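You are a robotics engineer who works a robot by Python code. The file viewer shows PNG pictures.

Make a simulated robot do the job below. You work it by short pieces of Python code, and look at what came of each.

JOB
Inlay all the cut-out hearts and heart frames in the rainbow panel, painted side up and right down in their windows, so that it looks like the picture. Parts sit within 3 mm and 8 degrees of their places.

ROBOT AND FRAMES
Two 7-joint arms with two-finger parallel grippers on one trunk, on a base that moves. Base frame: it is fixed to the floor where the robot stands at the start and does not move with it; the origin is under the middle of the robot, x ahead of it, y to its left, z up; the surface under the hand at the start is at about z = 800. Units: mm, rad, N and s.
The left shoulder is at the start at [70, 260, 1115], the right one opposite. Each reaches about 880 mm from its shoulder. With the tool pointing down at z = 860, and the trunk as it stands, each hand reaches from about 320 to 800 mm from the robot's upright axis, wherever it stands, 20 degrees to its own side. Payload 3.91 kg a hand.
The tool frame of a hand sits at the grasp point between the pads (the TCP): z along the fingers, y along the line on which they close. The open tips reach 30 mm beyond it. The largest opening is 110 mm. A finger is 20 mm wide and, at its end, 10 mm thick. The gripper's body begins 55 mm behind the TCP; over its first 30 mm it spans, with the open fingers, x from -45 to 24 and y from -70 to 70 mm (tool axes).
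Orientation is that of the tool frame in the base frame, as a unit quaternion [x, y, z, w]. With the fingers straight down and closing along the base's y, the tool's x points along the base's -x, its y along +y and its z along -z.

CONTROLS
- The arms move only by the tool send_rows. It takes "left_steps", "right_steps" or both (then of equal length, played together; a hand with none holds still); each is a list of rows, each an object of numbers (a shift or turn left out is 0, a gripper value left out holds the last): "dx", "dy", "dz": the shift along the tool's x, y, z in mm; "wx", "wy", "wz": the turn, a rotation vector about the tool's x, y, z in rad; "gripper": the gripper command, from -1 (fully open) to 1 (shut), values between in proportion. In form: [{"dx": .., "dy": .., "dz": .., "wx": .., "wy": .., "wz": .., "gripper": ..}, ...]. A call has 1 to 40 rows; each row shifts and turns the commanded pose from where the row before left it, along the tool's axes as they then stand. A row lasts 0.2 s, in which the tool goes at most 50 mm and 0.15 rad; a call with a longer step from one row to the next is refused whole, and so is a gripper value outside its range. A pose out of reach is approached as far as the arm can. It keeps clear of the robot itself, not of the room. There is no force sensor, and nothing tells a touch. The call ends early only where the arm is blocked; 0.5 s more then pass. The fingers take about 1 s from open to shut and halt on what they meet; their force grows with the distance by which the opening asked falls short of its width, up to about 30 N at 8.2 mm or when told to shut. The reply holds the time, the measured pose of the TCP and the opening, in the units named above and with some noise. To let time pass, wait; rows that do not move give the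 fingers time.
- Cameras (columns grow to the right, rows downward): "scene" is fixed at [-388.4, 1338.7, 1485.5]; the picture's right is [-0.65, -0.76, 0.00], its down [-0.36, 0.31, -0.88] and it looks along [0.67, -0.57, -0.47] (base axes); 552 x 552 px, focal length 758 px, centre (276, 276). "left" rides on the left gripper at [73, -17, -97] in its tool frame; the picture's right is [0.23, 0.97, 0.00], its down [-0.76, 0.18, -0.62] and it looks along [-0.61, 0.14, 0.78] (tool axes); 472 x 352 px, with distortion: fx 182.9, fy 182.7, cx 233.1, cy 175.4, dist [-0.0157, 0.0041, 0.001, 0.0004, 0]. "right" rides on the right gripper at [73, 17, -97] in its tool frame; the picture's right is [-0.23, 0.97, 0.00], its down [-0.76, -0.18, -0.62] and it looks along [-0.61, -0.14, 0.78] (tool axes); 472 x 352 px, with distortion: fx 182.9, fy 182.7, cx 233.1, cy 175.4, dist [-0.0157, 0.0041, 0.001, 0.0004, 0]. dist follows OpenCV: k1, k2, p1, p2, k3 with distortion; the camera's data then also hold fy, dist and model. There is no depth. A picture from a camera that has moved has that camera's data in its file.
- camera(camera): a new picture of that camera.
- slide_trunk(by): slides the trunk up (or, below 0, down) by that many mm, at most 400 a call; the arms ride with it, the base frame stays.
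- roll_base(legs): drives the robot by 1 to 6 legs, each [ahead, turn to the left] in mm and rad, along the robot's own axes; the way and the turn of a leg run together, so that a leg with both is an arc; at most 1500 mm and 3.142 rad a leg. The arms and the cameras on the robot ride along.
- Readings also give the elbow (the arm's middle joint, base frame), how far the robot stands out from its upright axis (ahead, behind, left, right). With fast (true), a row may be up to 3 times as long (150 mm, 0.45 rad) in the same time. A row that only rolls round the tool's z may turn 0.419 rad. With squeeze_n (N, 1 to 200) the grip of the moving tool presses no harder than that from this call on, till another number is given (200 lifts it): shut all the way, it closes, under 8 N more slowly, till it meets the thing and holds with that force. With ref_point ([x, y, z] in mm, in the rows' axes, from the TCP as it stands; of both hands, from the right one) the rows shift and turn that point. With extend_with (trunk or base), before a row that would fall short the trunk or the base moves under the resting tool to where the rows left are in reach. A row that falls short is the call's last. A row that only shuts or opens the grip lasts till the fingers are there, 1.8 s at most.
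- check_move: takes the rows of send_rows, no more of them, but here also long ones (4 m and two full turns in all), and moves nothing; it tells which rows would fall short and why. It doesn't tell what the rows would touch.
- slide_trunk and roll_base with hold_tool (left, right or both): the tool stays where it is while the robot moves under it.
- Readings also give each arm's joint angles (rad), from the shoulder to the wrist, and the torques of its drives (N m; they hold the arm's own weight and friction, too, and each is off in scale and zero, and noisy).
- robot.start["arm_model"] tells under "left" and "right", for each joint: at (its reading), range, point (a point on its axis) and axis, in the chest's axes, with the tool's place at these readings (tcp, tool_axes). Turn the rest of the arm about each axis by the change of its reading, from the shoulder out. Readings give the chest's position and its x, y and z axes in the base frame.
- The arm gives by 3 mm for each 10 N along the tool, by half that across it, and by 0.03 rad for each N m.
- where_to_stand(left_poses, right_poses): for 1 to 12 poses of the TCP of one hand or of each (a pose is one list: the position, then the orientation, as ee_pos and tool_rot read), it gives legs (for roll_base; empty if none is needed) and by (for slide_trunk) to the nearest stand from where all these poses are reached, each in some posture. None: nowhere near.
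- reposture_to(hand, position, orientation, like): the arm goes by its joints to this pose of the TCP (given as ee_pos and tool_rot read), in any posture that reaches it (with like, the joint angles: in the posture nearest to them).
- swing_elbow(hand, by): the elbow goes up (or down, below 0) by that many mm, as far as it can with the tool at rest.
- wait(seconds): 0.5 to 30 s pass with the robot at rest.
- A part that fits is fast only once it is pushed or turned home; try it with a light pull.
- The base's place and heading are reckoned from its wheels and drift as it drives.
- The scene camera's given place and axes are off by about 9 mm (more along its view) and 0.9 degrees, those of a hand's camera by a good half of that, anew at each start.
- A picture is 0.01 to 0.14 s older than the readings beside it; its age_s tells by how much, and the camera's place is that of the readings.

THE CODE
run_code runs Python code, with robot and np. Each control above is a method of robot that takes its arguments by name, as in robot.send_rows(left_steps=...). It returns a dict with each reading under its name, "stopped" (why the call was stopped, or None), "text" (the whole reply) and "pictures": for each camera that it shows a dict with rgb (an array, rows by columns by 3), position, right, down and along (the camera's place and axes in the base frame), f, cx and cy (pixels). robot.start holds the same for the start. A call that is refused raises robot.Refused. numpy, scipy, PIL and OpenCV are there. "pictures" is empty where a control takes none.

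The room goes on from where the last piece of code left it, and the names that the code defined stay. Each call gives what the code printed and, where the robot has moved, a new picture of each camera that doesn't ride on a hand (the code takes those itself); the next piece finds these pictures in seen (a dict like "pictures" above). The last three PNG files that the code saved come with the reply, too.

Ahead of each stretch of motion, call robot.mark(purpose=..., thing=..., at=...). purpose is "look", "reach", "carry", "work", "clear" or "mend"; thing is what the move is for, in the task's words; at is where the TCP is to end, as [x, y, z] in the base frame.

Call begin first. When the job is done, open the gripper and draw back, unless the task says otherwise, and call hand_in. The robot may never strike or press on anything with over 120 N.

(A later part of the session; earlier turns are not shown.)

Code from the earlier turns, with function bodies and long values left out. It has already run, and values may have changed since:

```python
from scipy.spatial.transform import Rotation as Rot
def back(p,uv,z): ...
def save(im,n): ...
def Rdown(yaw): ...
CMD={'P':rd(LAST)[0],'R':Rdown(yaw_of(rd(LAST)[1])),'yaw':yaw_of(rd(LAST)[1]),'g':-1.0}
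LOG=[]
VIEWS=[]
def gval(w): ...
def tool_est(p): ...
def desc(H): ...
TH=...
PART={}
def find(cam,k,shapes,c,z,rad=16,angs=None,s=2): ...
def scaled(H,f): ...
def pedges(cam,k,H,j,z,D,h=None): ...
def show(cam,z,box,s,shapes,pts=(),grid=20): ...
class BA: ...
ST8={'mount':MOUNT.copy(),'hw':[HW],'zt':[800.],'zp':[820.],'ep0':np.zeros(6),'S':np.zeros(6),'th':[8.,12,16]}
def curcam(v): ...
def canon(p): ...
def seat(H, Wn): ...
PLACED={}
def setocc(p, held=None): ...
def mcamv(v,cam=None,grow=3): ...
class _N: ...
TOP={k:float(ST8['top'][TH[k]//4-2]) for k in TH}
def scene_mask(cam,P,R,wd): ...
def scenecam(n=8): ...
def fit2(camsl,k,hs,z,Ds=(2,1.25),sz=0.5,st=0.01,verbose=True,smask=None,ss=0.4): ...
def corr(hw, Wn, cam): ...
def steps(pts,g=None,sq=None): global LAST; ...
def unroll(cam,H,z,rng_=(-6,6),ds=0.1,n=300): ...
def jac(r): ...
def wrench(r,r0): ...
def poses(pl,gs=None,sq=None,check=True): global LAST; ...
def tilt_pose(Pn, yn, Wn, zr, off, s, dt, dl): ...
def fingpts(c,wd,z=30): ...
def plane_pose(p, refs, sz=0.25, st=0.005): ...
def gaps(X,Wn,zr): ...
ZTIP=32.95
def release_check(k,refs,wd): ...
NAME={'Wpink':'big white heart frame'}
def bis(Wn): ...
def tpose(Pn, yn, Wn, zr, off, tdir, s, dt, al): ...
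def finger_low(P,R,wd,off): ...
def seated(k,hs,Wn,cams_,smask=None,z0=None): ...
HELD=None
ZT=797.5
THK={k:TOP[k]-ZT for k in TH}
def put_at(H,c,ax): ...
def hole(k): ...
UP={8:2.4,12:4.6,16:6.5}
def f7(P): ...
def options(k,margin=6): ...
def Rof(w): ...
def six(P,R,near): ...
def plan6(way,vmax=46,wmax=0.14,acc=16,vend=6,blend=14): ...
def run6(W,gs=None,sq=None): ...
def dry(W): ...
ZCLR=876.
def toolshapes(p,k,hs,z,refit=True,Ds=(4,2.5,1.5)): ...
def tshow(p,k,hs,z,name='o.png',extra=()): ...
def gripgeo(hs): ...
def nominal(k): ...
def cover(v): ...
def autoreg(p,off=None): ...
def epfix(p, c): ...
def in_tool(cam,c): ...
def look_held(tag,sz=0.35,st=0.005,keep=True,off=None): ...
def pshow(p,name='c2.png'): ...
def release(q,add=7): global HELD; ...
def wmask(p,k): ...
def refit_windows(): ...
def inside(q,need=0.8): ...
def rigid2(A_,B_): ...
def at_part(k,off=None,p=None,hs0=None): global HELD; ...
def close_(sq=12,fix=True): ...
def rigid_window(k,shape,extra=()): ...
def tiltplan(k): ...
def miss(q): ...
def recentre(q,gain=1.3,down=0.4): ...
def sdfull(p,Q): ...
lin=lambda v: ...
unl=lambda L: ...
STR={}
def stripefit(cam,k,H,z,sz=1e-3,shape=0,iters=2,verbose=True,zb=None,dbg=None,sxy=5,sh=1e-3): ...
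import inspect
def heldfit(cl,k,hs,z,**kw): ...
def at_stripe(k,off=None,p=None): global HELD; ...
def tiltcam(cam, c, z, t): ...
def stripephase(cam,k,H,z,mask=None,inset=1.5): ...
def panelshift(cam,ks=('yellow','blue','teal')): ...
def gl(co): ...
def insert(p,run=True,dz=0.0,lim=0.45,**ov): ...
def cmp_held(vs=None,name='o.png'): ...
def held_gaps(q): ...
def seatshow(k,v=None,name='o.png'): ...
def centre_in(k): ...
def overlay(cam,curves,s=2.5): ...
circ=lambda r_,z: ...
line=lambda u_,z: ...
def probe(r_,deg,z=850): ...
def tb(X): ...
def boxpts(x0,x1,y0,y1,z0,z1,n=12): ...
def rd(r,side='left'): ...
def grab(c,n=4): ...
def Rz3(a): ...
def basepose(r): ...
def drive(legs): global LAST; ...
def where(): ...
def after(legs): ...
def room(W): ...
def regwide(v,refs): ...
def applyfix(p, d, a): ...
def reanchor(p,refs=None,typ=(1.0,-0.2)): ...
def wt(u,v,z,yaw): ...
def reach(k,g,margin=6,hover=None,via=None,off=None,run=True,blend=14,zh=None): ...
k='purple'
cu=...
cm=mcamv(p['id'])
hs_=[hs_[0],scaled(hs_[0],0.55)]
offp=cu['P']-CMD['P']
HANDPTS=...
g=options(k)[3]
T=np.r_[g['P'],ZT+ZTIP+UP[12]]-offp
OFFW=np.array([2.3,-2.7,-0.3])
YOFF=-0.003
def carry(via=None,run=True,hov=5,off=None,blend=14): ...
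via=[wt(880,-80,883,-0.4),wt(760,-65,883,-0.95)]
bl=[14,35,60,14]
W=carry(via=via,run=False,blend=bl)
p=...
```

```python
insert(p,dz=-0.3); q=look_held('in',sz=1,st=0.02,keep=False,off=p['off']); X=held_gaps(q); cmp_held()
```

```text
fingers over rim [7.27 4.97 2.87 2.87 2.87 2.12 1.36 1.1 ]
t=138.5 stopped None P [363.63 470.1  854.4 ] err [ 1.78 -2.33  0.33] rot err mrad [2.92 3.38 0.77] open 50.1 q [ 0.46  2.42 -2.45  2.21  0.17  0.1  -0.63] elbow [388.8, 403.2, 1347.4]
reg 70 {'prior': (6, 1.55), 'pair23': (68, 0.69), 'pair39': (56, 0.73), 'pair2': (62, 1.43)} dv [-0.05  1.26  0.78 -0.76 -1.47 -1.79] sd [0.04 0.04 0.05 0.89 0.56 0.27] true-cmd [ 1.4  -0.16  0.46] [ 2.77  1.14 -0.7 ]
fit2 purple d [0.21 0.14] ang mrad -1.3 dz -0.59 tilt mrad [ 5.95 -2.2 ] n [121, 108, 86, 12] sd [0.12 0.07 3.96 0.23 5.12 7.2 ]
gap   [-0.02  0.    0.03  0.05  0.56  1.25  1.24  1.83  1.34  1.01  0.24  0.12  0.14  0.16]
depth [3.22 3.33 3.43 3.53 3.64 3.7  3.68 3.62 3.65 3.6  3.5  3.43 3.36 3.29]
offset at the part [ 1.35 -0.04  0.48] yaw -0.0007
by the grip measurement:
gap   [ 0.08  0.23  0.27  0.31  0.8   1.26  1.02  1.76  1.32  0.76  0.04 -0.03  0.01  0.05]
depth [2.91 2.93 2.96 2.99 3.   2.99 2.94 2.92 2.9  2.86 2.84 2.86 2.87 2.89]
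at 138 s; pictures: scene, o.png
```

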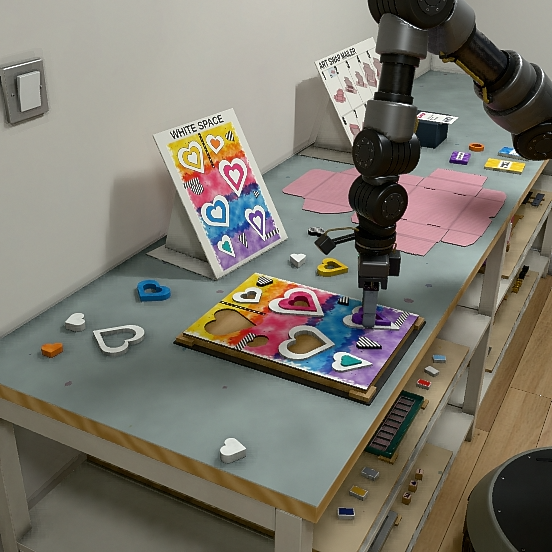

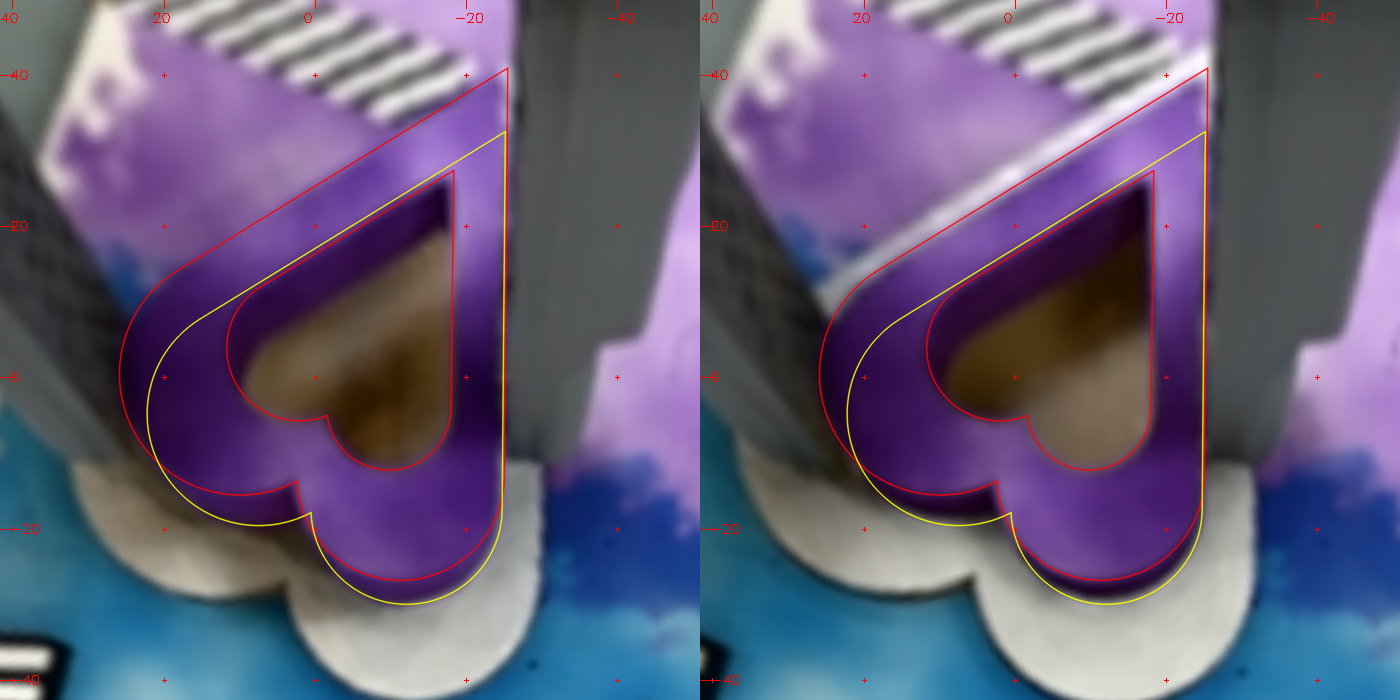

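```python
src=inspect.getsource(fit2)
src=src.replace("out.append((hsd(hs[j].p,q,(e['idx']>=hs[j].n).astype(int))*e['k']-bb)/(0.5 if hand else ss)*np.sqrt(np.minimum(e['k'],1)))","u=(hsd(hs[j].p,q,(e['idx']>=hs[j].n).astype(int))*e['k']-bb)/(0.5 if hand else ss)*np.sqrt(np.minimum(e['k'],1)); out.append(np.sign(u)*np.sqrt(np.log1p(u*u)))").replace("loss='cauchy',","")
assert 'log1p' in src; exec(src); SRC_fit2=src
ok=release(q); print(ok); seatshow(k); op=options('H3'); print(seat(PART['H3'][0],hole('H3')[0]))
```

```text
t=139.0 stopped None P [363.33 469.6  854.  ] err [ 1.48 -2.83 -0.07] rot err mrad [2.92 3.38 0.77] open 56.8 q [ 0.46  2.41 -2.45  2.21  0.17  0.1  -0.63] elbow [388.8, 403.2, 1347.4]
reg 71 {'prior': (6, 0.91), 'pair23': (70, 0.8), 'pair39': (58, 0.82), 'pair2': (60, 1.55)} dv [-0.27  2.63 -0.18 -0.74 -1.11 -2.2 ] sd [0.04 0.04 0.05 0.78 0.54 0.27] true-cmd [ 1.16 -0.57  0.03] [ 2.34  1.59 -1.33]
fit2 purple d [-0.89 -0.06] ang mrad 20.7 dz -0.86 tilt mrad [ 16.8  -49.43] n [112, 108, 105, 11] sd [0.07 0.1  4.28 0.18 7.14 6.16]
purple top against its seated height: mean -0.86 min -2.29 max 0.57 least gap -0.54
True
H3 0 cam on lobe side yaw -4.37 -> -3.37 q7 -2.0 -> -1.8 w 29.1 foot 23/29 off 2.0 table 19.3 yellow panel 38.5 S_long
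H3 1 cam on tip side yaw -1.23 -> -0.22 q7 1.1 -> 1.4 w 29.1 foot 23/29 off 2.0 table 19.4 yellow panel 38.3 S_long
H3 2 cam on tip side yaw -0.24 -> 0.76 q7 2.1 -> 2.3 w 28.0 foot 23/31 off 2.2 table 21.1 yellow panel 32.6 S_tiny
H3 3 cam on lobe side yaw -3.38 -> -2.38 q7 -1.0 -> -0.8 w 28.0 foot 23/31 off 2.2 table 21.3 yellow panel 32.4 S_tiny
(array([-274.24,   77.36]), np.float64(1.0007461552177368), np.float64(0.7629889339456797), np.float64(0.1525721122376324))
at 139 s; pictures: scene, c2.png, o.png
```

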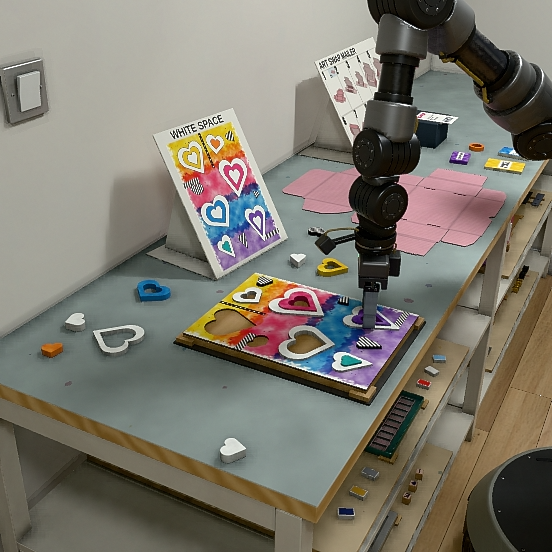

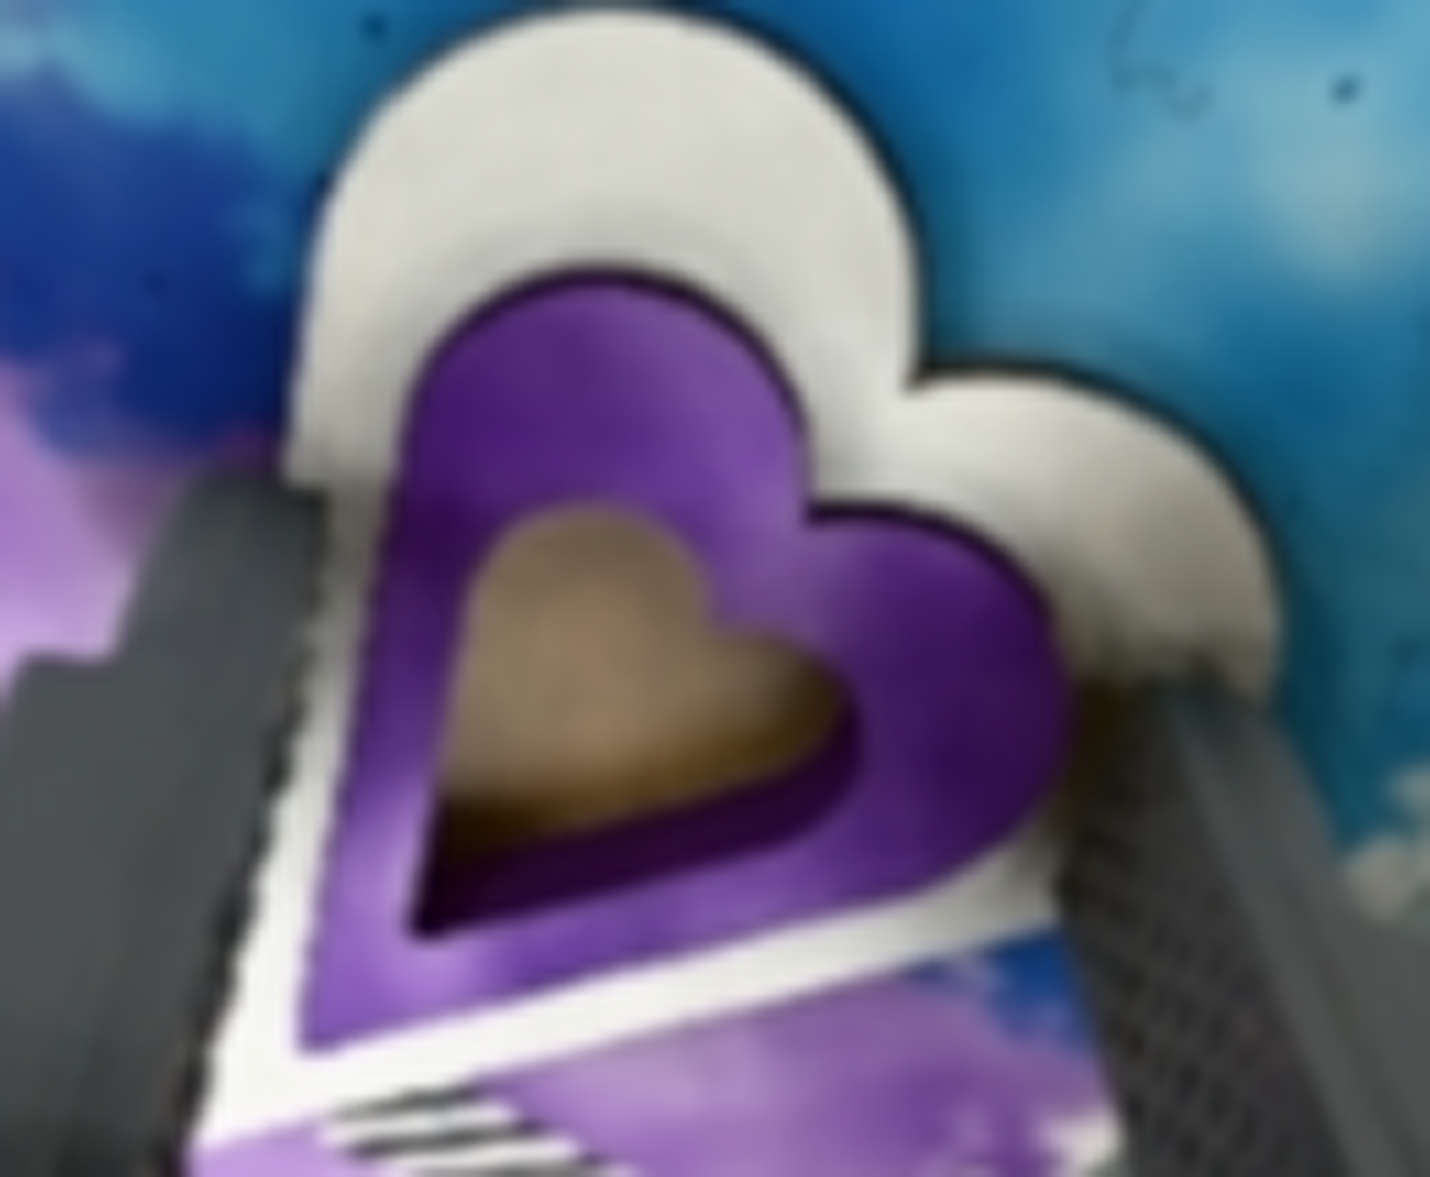

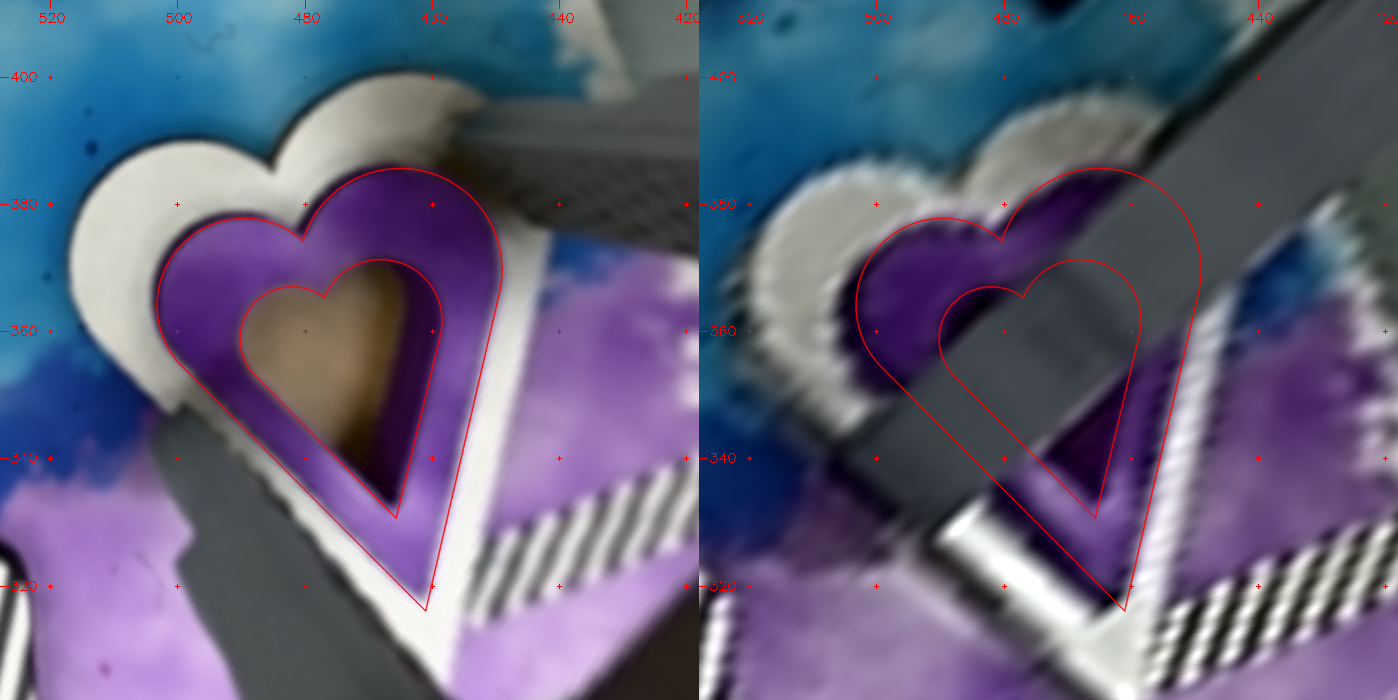

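```python
BB=dict(out=0.0)
src=SRC_fit2.replace("bb=0 if k in COL else","bb=(0 if j else BB['out']*(1 if hand else 0.4)) if k in COL else"); exec(src); SRC_fit2=src
v=VIEWS[-1]; cu=curcam(v['id']); sm=scene_mask(v['scene'],cu['P'],cu['R'],v['open'])
for b_ in (0,-0.3,-0.5):
    BB['out']=b_; h2,x,obs=fit2([cu,v['scene']],k,PLACED[k]['hs'],PLACED[k]['z'],Ds=(1.5,1.25),sz=3,st=0.1,smask=sm); h2,x,obs=fit2([cu],k,PLACED[k]['hs'],PLACED[k]['z'],Ds=(1.5,1.25),sz=0.1,st=0.001,smask=sm)
    print(b_,'gaps',-hole(k)[0].sd(h2[0].dense(100))[[0,15,30,45,60,75,90,110,125,140,155,170,185]])
BB['out']=-0.3; PLACED[k]['hs']=fit2([cu],k,PLACED[k]['hs'],PLACED[k]['z'],Ds=(1.5,1.25),sz=0.1,st=0.001)[0]; BB['out']=0
def fixcmd(n0):
    # least squares for how the true commanded frame differs from CMD, from the readings since LOG[n0]
    A_=[];y_=[]; P0=CMD['P']
    for cm,r in LOG[n0:]:
        P,R=rd(r); d=cm['P']-P0; S_=np.array([[0,d[2],-d[1]],[-d[2],0,d[0]],[d[1],-d[0],0]])
        A_+=[np.c_[np.eye(3),S_]/0.8,np.c_[np.zeros((3,3)),np.eye(3)]/0.003]; y_+=[(P-cm['P'])/0.8,Rot.from_matrix(R@cm['R'].T).as_rotvec()/0.003]
    s_=np.linalg.lstsq(np.vstack(A_),np.concatenate(y_),rcond=None)[0]; print('cmd frame off',s_[:3],s_[3:]*1e3); return s_
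n_drive=[i for i,(cm,r) in enumerate(LOG) if abs(r['time']-122.8)<0.06][0]; s_=fixcmd(n_drive); print(len(LOG),n_drive)
```

```text
fit2 purple d [-0.3  -0.32] ang mrad 12.3 dz -1.03 tilt mrad [ 28.59 -28.12] n [127, 108, 108, 12] sd [0.07 0.1  3.54 0.19 6.19 5.81]
fit2 purple d [-0.01 -0.02] ang mrad -2.7 dz -0.08 tilt mrad [0.42 0.29] n [122, 108] sd [0.06 0.07 3.06 0.09 0.99 0.99]
0 gaps [-0.25 -0.06  0.07  0.2   0.82  1.42  1.16  1.63  0.96 -0.08 -0.13 -0.01  0.12]
fit2 purple d [-0.13 -0.19] ang mrad 11.0 dz -0.69 tilt mrad [ 23.38 -37.97] n [119, 108, 102, 12] sd [0.07 0.1  3.7  0.2  6.52 6.16]
fit2 purple d [-0.01 -0.12] ang mrad -2.6 dz -0.00 tilt mrad [0.21 0.  ] n [124, 108] sd [0.06 0.06 2.75 0.09 0.99 0.98]
-0.3 gaps [-0.29 -0.16 -0.02  0.11  0.73  1.39  1.23  1.63  1.05  0.   -0.06  0.06  0.19]
fit2 purple d [0.02 0.03] ang mrad 8.9 dz -0.13 tilt mrad [ 16.41 -35.92] n [120, 108, 84, 12] sd [0.07 0.1  3.75 0.2  6.7  6.54]
fit2 purple d [ 0.05 -0.11] ang mrad -1.5 dz 0.08 tilt mrad [-0.06 -0.37] n [123, 108] sd [0.05 0.06 2.75 0.09 0.99 0.98]
-0.5 gaps [-0.31 -0.16 -0.01  0.14  0.73  1.34  1.17  1.6   1.02  0.01 -0.03  0.11  0.25]
fit2 purple d [-0.01 -0.12] ang mrad -2.6 dz -0.00 tilt mrad [0.21 0.  ] n [124, 108] sd [0.06 0.06 2.75 0.09 0.99 0.98]
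cmd frame off [ 2.77 -2.52  1.02] [ 1.83  4.41 -1.88]
71 64
at 139 s; pictures: none, as the robot has not moved
```

```python
def turncmd(w):
    CMD['R']=Rot.from_rotvec(w).as_matrix()@CMD['R']; CMD['yaw']+=w[2]
turncmd(np.array([1.5,3.0,-2.0])*1e-3); OFFW=np.array([1.4,-0.5,0.2]); OFFP=np.array([1.4,-1.0,0.0]); YOFF=0.0
k='H3'; g=options(k)[3]; W=reach(k,g,run=False); print(W[:,:4])
if 'every row' in dry(W) and room(W)>25:
    reach(k,g); p=at_part(k); print(seat(HELD['hs'][0],hole(k)[0])); scn=scenecam(10)
    BB['out']=-0.3; fit2([scn],'purple',PLACED['purple']['hs'],PLACED['purple']['z'],Ds=(2,1.25),sz=3,st=0.1); BB['out']=0
    save(show(scn,PLACED['purple']['z'],(290,410,420,530),9,[(H,PLACED['purple']['z'],(255,0,0)) for H in PLACED['purple']['hs']],[]),'s.png')
```

```text
H3 0 cam on lobe side yaw -4.37 -> -3.37 q7 -2.0 -> -1.8 w 29.1 foot 23/29 off 2.0 table 19.3 yellow panel 38.6 S_long
H3 1 cam on tip side yaw -1.23 -> -0.23 q7 1.1 -> 1.4 w 29.1 foot 23/29 off 2.0 table 19.4 yellow panel 38.5 S_long
H3 2 cam on tip side yaw -0.24 -> 0.76 q7 2.1 -> 2.3 w 28.0 foot 23/31 off 2.2 table 21.1 yellow panel 32.7 S_tiny
H3 3 cam on lobe side yaw -3.38 -> -2.39 q7 -1.0 -> -0.8 w 28.0 foot 23/31 off 2.2 table 21.3 yellow panel 32.5 S_tiny
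12 every row is in reach
room: card 42 wall 202
[[361.85 472.43 863.66  -2.36]
 [375.94 468.24 878.49  -2.41]
 [408.91 458.42 878.59  -2.54]
 [445.37 447.56 877.5   -2.68]
 [481.82 436.71 876.41  -2.82]
 [518.28 425.85 875.32  -2.96]
 [554.74 414.99 874.23  -3.1 ]
 [591.2  404.13 873.13  -3.24]
 [619.49 395.71 869.82  -3.35]
 [629.07 392.86 852.84  -3.38]
 [629.07 392.86 841.15  -3.38]
 [629.07 392.86 836.95  -3.38]]
room: card 42 wall 202
t=141.8 stopped None P [631.22 390.29 837.8 ] err [ 2.16 -2.57  0.85] rot err mrad [4.69 5.48 4.12] open 40.8 q [-0.09  2.23 -1.43  1.98 -0.04  0.24 -0.97] elbow [542.1, 329.1, 1319.5]
fit2 H3 d [ 0.21 -1.06] ang mrad -13.7 dz 0.00 tilt mrad [0. 0.] n [80] sd [0.07 0.08 7.34 0.   0.01 0.01]
fit2 H3 d [ 0.32 -0.11] ang mrad 15.1 dz -0.53 tilt mrad [-0.1  -0.08] n [68] sd [0.34 0.19 8.3  0.65 1.98 2.  ]
part higher than planned: by readings -1.03, by size -1.15, taken -0.70
part H3 d [0.05 0.07] ang mrad 1.5 dz 0.00 tilt mrad [0. 0.] n 78 rms px 0.18
   0 72 / 122 rms 0.16 cen [ 2.55 -4.1 ] axis 154.3 c1 [29.97 -7.62] r1 8.95 c2 [31.6   6.73] r2 7.39 e [0. 0.] area 709
grip centre off [ 0.32 -1.24] yaw off -0.007 width 28.6
(array([352.15, 476.46]), np.float64(-2.374999922446407), np.float64(0.5419364964667476), np.float64(0.12961882714249448))
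fit2 purple d [-3.06  3.14] ang mrad 21.8 dz 1.39 tilt mrad [ 34.35 -49.08] n [190, 71] sd [ 2.29  2.57 14.22  2.01  9.89  9.45]
at 142 s; pictures: scene, o.png, s.png
```

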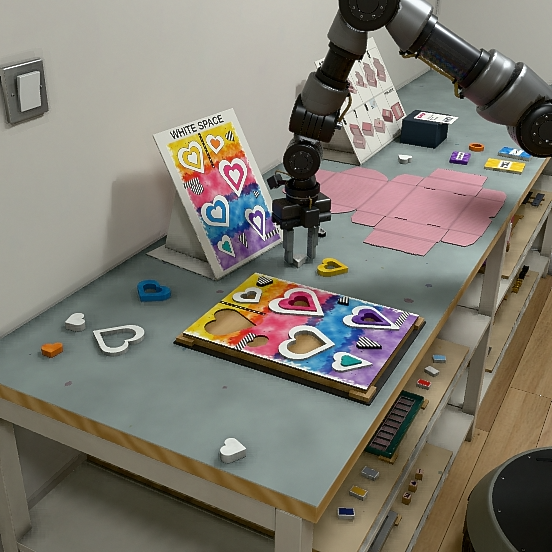

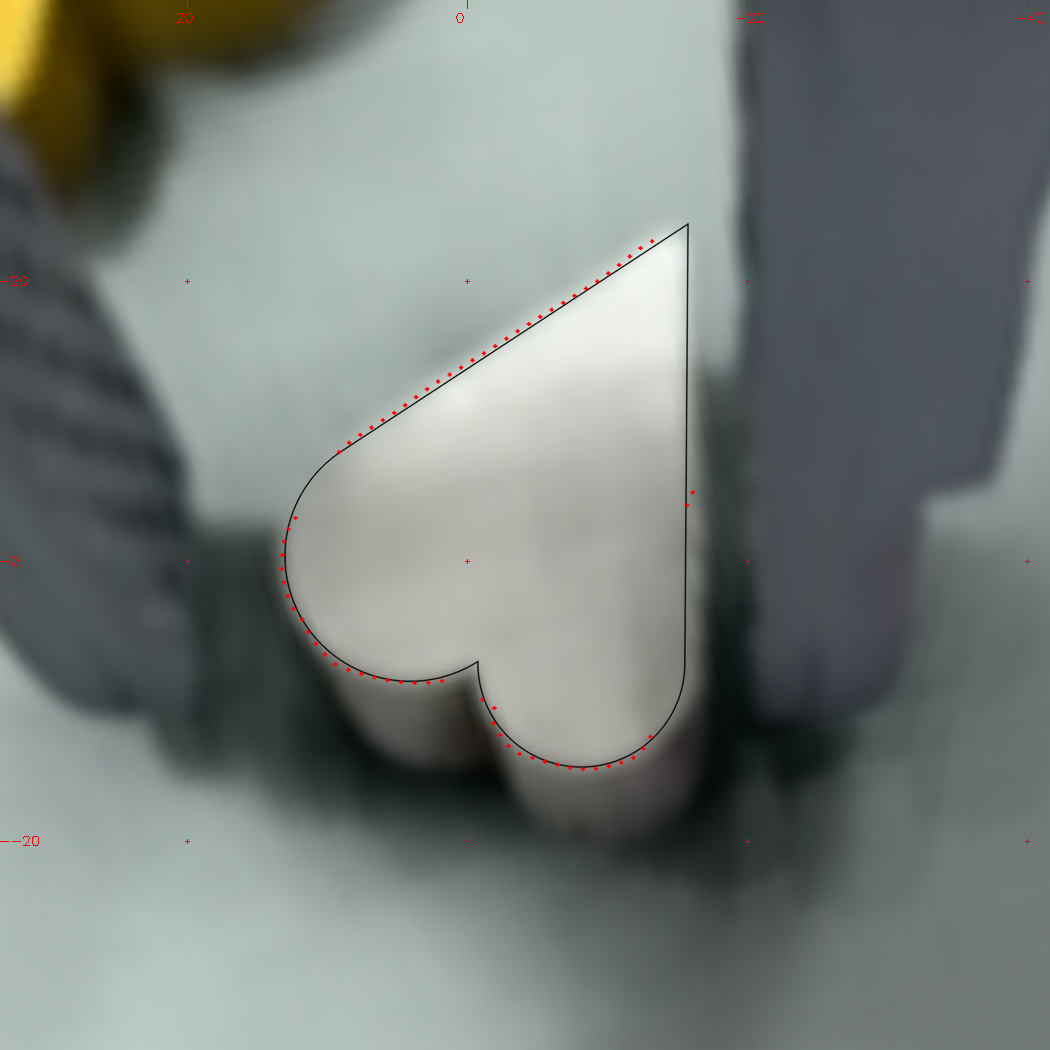

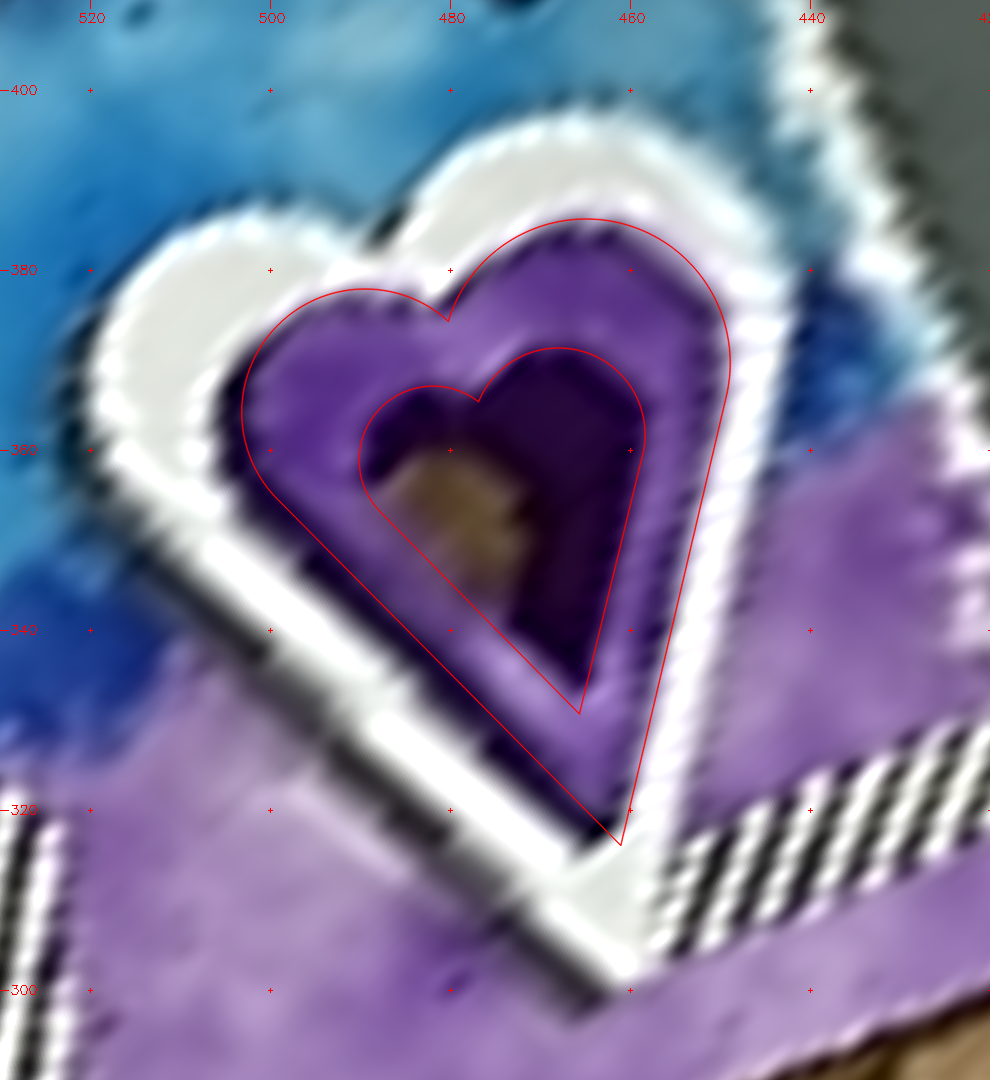

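```python
p=close_(fix=False); HELD['yaw1']=g['yaw']+g['a']; W=carry(run=False); print(W[:,:4])
if 'every row' in dry(W) and abs(HELD['w']-28)<2: carry(); p=look_held('hover',keep=False); X=held_gaps(p); cmp_held(); insert(p,run=False)
```

```text
t=143.2 stopped None P [631.32 390.49 838.2 ] err [ 2.26 -2.37  1.25] rot err mrad [-2.22 -1.75  4.12] open 27.7 q [-0.08  2.23 -1.44  1.98 -0.03  0.24 -0.97] elbow [542.5, 326.1, 1317.4]
fit2 H3 d [0.01 0.4 ] ang mrad -30.4 dz 0.02 tilt mrad [0.11 0.04] n [34] sd [ 0.21  0.2  11.26  0.34  2.98  3.  ]
grip centre off [0.43 0.96] yaw off -0.030 width 28.6
fingertips above underside 7.18
play 0.54 rms 0.13 {'al': np.float64(0.11570368303722202), 'd1': 2.4, 'd2': 5, 's0': 1.8482699542102705, 'sc': np.float64(-1.0714533129823425), 'b': array([-0.96, -0.27])}
13 every row is in reach
room: card 46 wall 202
[[629.07 392.86 845.66  -3.38]
 [629.07 392.86 868.9   -3.38]
 [603.83 400.16 884.31  -3.29]
 [570.16 409.9  884.29  -3.16]
 [536.48 419.64 884.17  -3.04]
 [502.81 429.38 884.05  -2.91]
 [469.13 439.12 883.93  -2.78]
 [435.46 448.86 883.81  -2.66]
 [401.78 458.6  883.68  -2.53]
 [375.65 466.16 883.51  -2.43]
 [359.4  470.86 881.75  -2.37]
 [353.64 472.53 875.32  -2.35]
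 [353.64 472.53 871.51  -2.35]]
play 0.54 rms 0.13 {'al': np.float64(0.11570368303722202), 'd1': 2.4, 'd2': 5, 's0': 1.8482699542102705, 'sc': np.float64(-1.0714533129823425), 'b': array([-0.96, -0.27])}
t=146.1 stopped None P [355.23 471.27 871.6 ] err [ 1.59 -1.26  0.09] rot err mrad [-1.14  4.57 -0.51] open 28.0 q [ 0.49  2.5  -2.55  2.25  0.29  0.08 -0.72] elbow [361.4, 396.7, 1359.0]
reg 74 {'prior': (6, 1.74), 'pair71': (78, 0.56), 'pair23': (68, 0.75), 'pair2': (70, 1.23)} dv [-0.99  1.64 -0.03  0.13 -1.41 -3.22] sd [0.05 0.06 0.05 0.93 0.59 0.24] true-cmd [ 1.31 -0.72  0.07] [ 0.05  2.5  -3.43]
fit2 H3 d [ 0.22 -1.32] ang mrad -90.5 dz -0.11 tilt mrad [-1.56 -0.54] n [22] sd [ 0.26  0.55 53.94  0.34  4.91  4.98]
gap   [-2.14  2.77  2.06  1.36  0.96  0.67  0.38  0.66 -0.4  -0.57  0.66  0.52 -0.38 -1.29]
depth [-4.76 -5.58 -6.4  -7.23 -8.12 -8.97 -9.08 -8.71 -9.16 -9.07 -8.22 -7.34 -6.46 -5.58]
offset at the part [ 1.2  -0.67  0.1 ] yaw -0.0034
by the grip measurement:
gap   [ 0.99  1.07  1.15  1.24  0.13 -0.85 -0.68 -0.07 -0.69 -0.37  1.2   1.52  1.36  1.2 ]
depth [-4.98 -5.84 -6.71 -7.58 -8.5  -9.29 -9.3  -8.89 -9.3  -9.11 -8.25 -7.41 -6.58 -5.75]
fingers over rim [10.    7.7   5.6   5.6   5.6   5.2   4.78  2.18]
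at 146 s; pictures: scene, o.png
```

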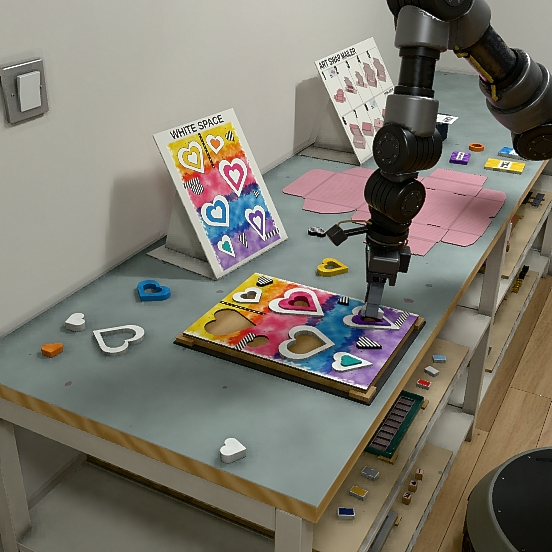

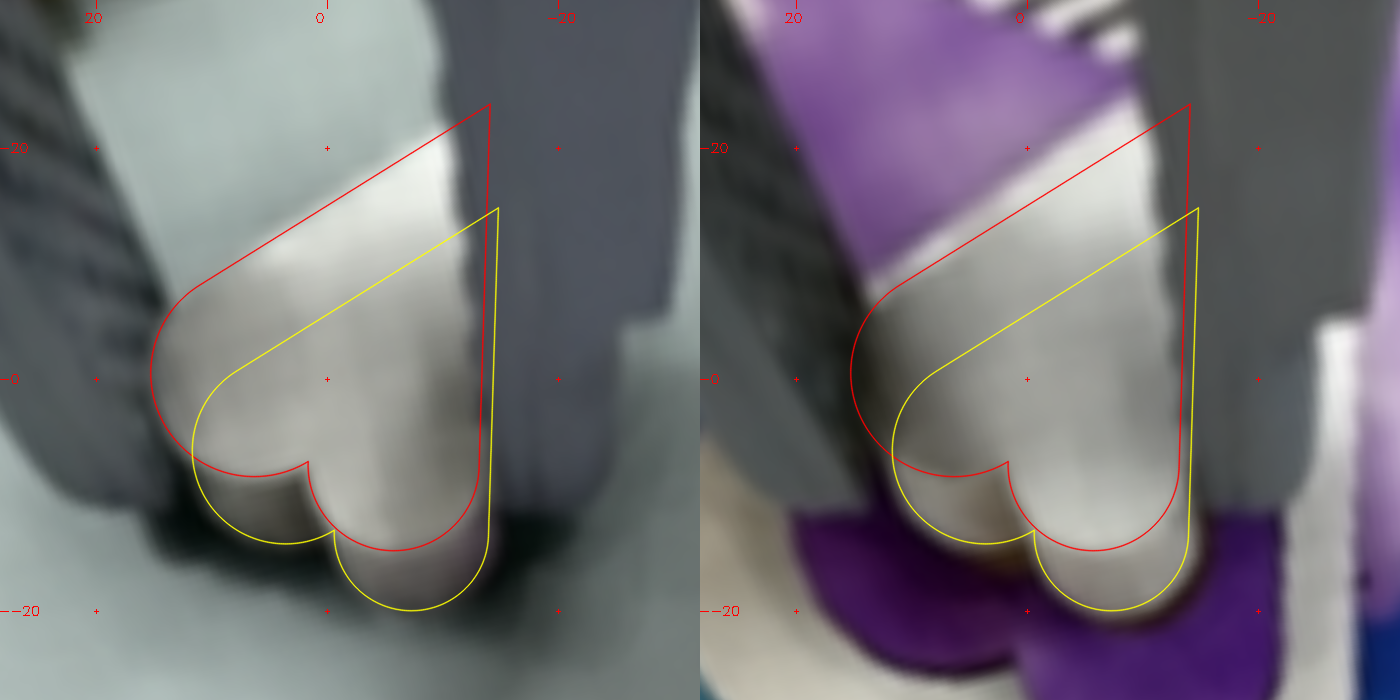

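```python
def asref(H,k,off=0.52):
    ref=hole(k)[0].offset(-off); d,a,_,_=seat(H,hole(k)[0]); ref=ref.moved(-d,0); return ref.moved(np.zeros(2),-a,H.cen())
def edgeshow(v,k,hs,z,D=1.25):
    c=canon(v); cc=hs[0].cen(); R_=np.abs(hs[0].dense()-cc).max()+7; return show(c,z,(cc[0]-R_,cc[0]+R_,cc[1]-R_,cc[1]+R_),min(13,700/(2*R_)),[(H,z,(255,0,0)) for H in hs]+[(hs[0],z-THK[k],(255,255,0))],[pedges(c,k,H,j,z,D)['px'] for j,H in enumerate(hs)])
ref=asref(HELD['hs'][0],k); gripgeo([ref]); z=HELD['z']
hg,x,obs=fit2([canon(VIEWS[73])],k,[ref],z,Ds=(1.5,1.25),sz=0.01,st=1e-4); gripgeo(hg)
ht,x,obs=fit2([canon(VIEWS[72])],k,[ref.moved(np.array([0,-2.]),0.02)],z,Ds=(2,1.25),sz=0.01,st=1e-4); gripgeo(ht)
save(np.hstack([edgeshow(VIEWS[72],k,ht,z)[:600],edgeshow(VIEWS[73],k,hg,z)[:600]]),'o.png')
```

```text
grip centre off [0.72 0.89] yaw off -0.012 width 28.7
fit2 H3 d [-0.01 -0.1 ] ang mrad 9.8 dz 0.00 tilt mrad [0. 0.] n [34] sd [ 0.1   0.16 11.32  0.01  0.1   0.1 ]
grip centre off [0.68 0.77] yaw off -0.002 width 28.7
fit2 H3 d [-0.05 -0.17] ang mrad 14.1 dz -0.00 tilt mrad [-0. -0.] n [70] sd [0.07 0.09 7.9  0.01 0.1  0.1 ]
grip centre off [ 0.57 -1.34] yaw off 0.022 width 28.7
at 146 s; pictures: o.png
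```

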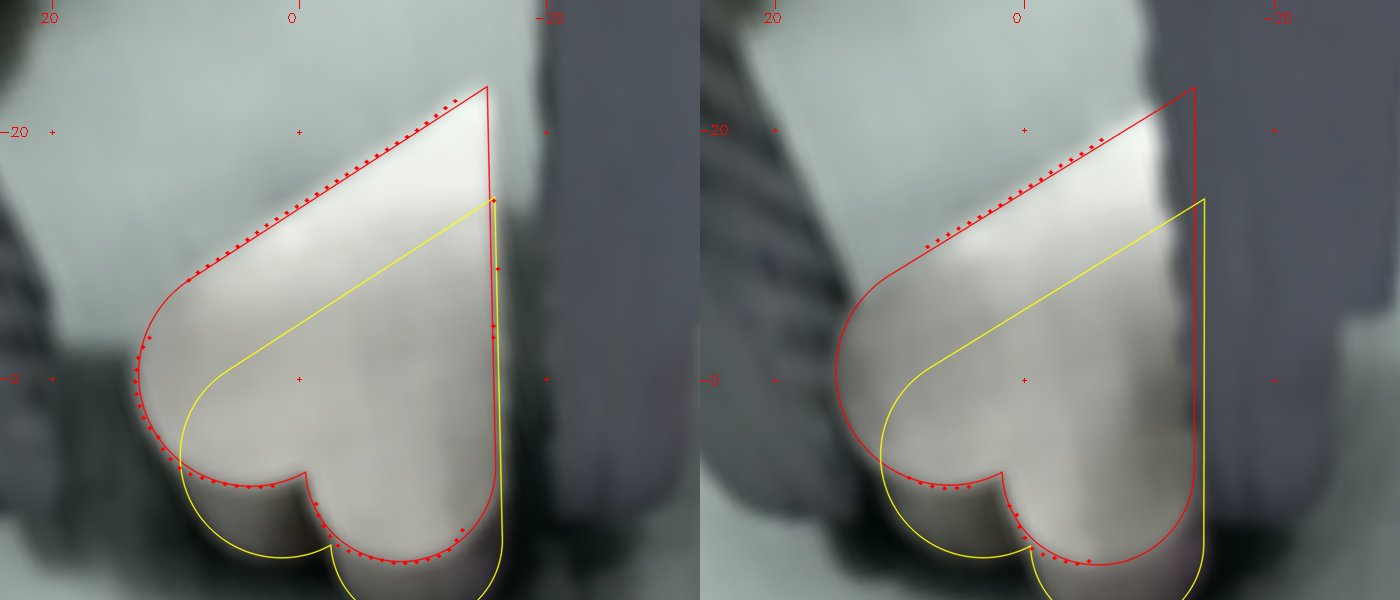

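```python
HELD['hs']=[hg[0].moved(np.array([0,-0.12]),0)]; X=held_gaps(p)
a_=np.r_[HELD['hs'][0].tip*0.6+HELD['hs'][0].cen()*0.4,HELD['z']-THK[k]]; c=p['c']; p['off']=(c['P']+c['R']@Rdown(0).T@a_)-(CMD['P']+CMD['R']@Rdown(0).T@a_); print(p['off'])
insert(p); q=look_held('in',sz=1,st=0.02,keep=False,off=p['off']); X=held_gaps(q); cmp_held()
```

```text
by the grip measurement:
gap   [ 1.15  1.18  1.21  1.24  0.33 -0.6  -0.69 -0.13 -0.62 -0.44  0.68  1.13  1.21  1.28]
depth [-5.03 -5.88 -6.73 -7.58 -8.49 -9.26 -9.3  -8.93 -9.3  -9.1  -8.24 -7.42 -6.6  -5.79]
[ 1.2  -0.67  0.1 ]
fingers over rim [10.03  7.73  5.63  5.63  5.63  5.22  4.78  2.18]
t=148.2 stopped None P [359.32 471.79 857.7 ] err [ 2.83 -1.41 -0.93] rot err mrad [-0.31 -4.46 -2.02] open 28.0 q [ 0.44  2.4  -2.49  2.21  0.23  0.12 -0.65] elbow [395.5, 399.3, 1346.6]
reg 75 {'prior': (6, 1.51), 'pair71': (80, 0.37), 'pair23': (64, 0.78), 'pair2': (66, 1.55)} dv [-1.53  1.56  0.26 -0.34  0.68 -2.37] sd [0.03 0.04 0.04 0.76 0.48 0.23] true-cmd [ 1.14 -0.74 -0.68] [-1.27 -3.07 -4.18]
fit2 H3 d [-0.18 -0.04] ang mrad 14.9 dz 0.08 tilt mrad [-2.59 -6.98] n [35, 6] sd [ 0.41  0.33 25.44  0.76 15.83 18.04]
gap   [0.12 0.24 0.36 0.48 0.6  0.66 0.6  1.15 0.85 0.69 0.35 0.38 0.5  0.62]
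depth [5.75 5.76 5.77 5.78 5.78 5.75 5.71 5.69 5.66 5.63 5.63 5.66 5.69 5.72]
offset at the part [ 1.24 -0.72 -0.73] yaw -0.0042
by the grip measurement:
gap   [0.26 0.25 0.24 0.24 0.42 0.75 0.89 1.26 0.8  0.86 0.55 0.47 0.46 0.46]
depth [5.85 5.82 5.8  5.77 5.74 5.73 5.75 5.77 5.77 5.79 5.81 5.82 5.83 5.84]
at 148 s; pictures: scene, o.png
```

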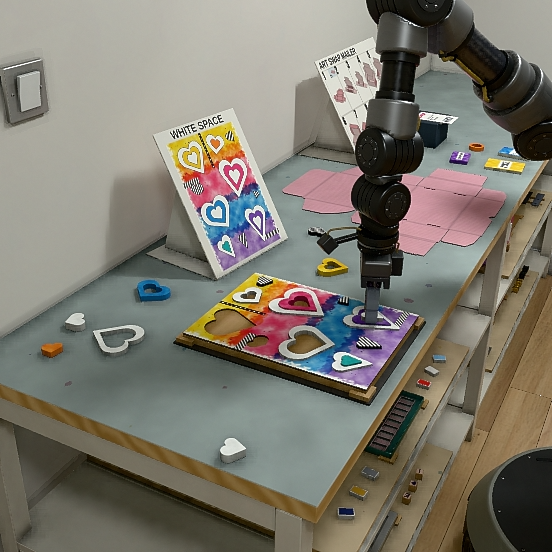

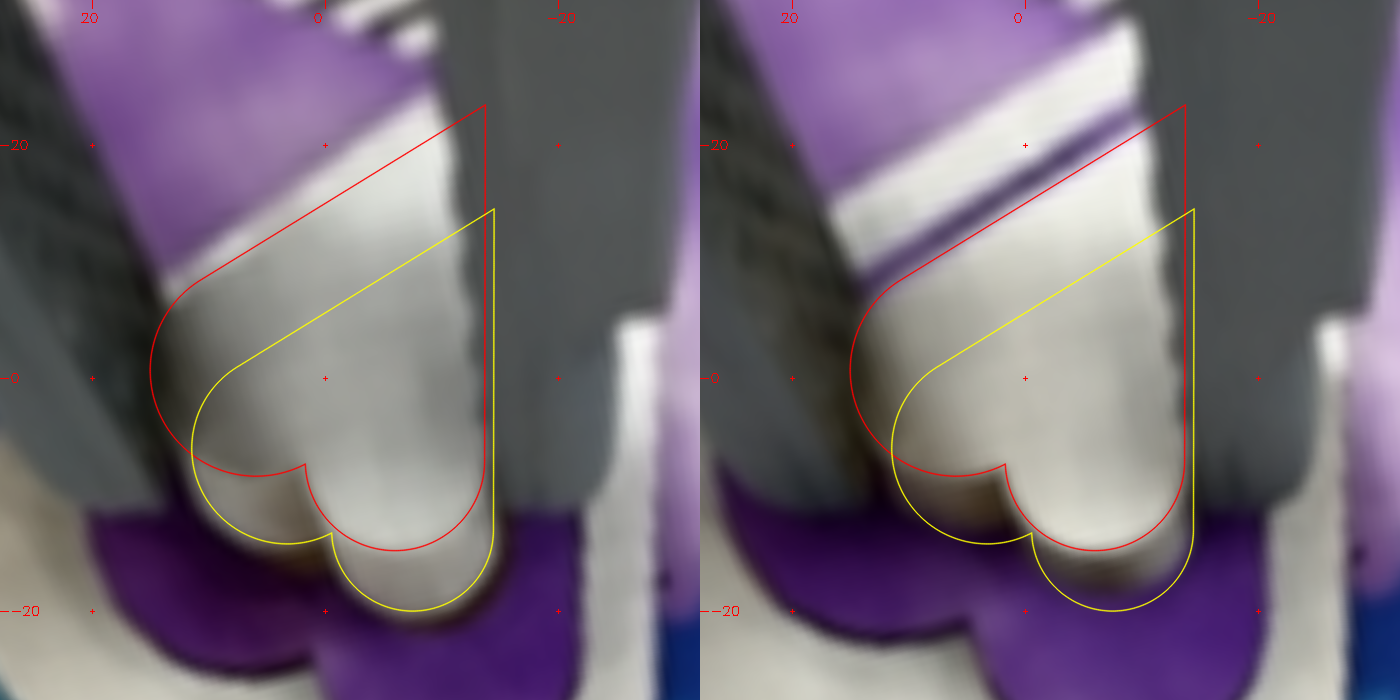

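```python
ok=release(q); print(ok); seatshow(k)
v=VIEWS[50]; print(v['tag']); setocc(v,None); ST8['v',50]=np.r_[v['cmd']['P']+[0.9,-1.6,-1.2]-tool_est(v)[0],0,0,0]; cu=curcam(50)
k='S_round'; ref=asref(PART[k][0],k); hs_,sc_=find(mcamv(50),k,[ref],ref.cen(),TOP[k],rad=8,angs=np.radians(np.arange(-20,21,2))); print(desc(ref),desc(hs_[0]))
STR.pop(k,None); H,x=stripefit(cu,k,hs_[0],TOP[k],shape=0.05,iters=3,dbg='d.png'); print(desc(H)); PART[k]=[H]
```

```text
t=149.0 stopped None P [359.62 471.99 857.8 ] err [ 3.13 -1.21 -0.83] rot err mrad [-0.31 -4.46 -2.02] open 34.9 q [ 0.44  2.4  -2.49  2.21  0.23  0.12 -0.64] elbow [391.5, 400.3, 1346.0]
reg 76 {'prior': (6, 1.63), 'pair71': (82, 0.36), 'pair23': (66, 0.7), 'pair2': (64, 1.37)} dv [-1.24  1.52  0.26 -0.18  0.72 -2.59] sd [0.03 0.04 0.04 0.64 0.47 0.23] true-cmd [ 1.78 -0.58 -0.58] [-1.09 -3.03 -4.47]
fit2 H3 d [-0.47 -0.18] ang mrad -25.4 dz -0.56 tilt mrad [-58.05   0.4 ] n [50, 8] sd [ 0.57  0.49 34.01  1.07 55.98 21.61]
H3 top against its seated height: mean -0.56 min -1.48 max 0.79 least gap -0.22
True
Wteal down
cen [707.14 269.  ] axis 104.7 c1 [15.82 -9.87] r1 12.16 c2 [18.46  9.24] r2 10.26 e [0. 0.] area 870 cen [708.64 269.  ] axis 118.7 c1 [15.82 -9.87] r1 12.16 c2 [18.46  9.24] r2 10.26 e [0. 0.] area 870
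stripes S_round d [-0.07 -0.29] mrad -27.4 dz 0.00 rms 9.7 n 3750 [ 0.72  5.34 -2.61  0.49] shape [-0.01 -0.01 -0.08 -0.02 -0.08  0.09  0.02  0.03  0.  ] sd [0.04 0.03 0.   0.  ]
cen [708.5  268.68] axis 116.9 c1 [15.88 -9.75] r1 12.08 c2 [18.39  9.2 ] r2 10.29 e [0. 0.] area 864
at 149 s; pictures: scene, c2.png, o.png, d.png
```

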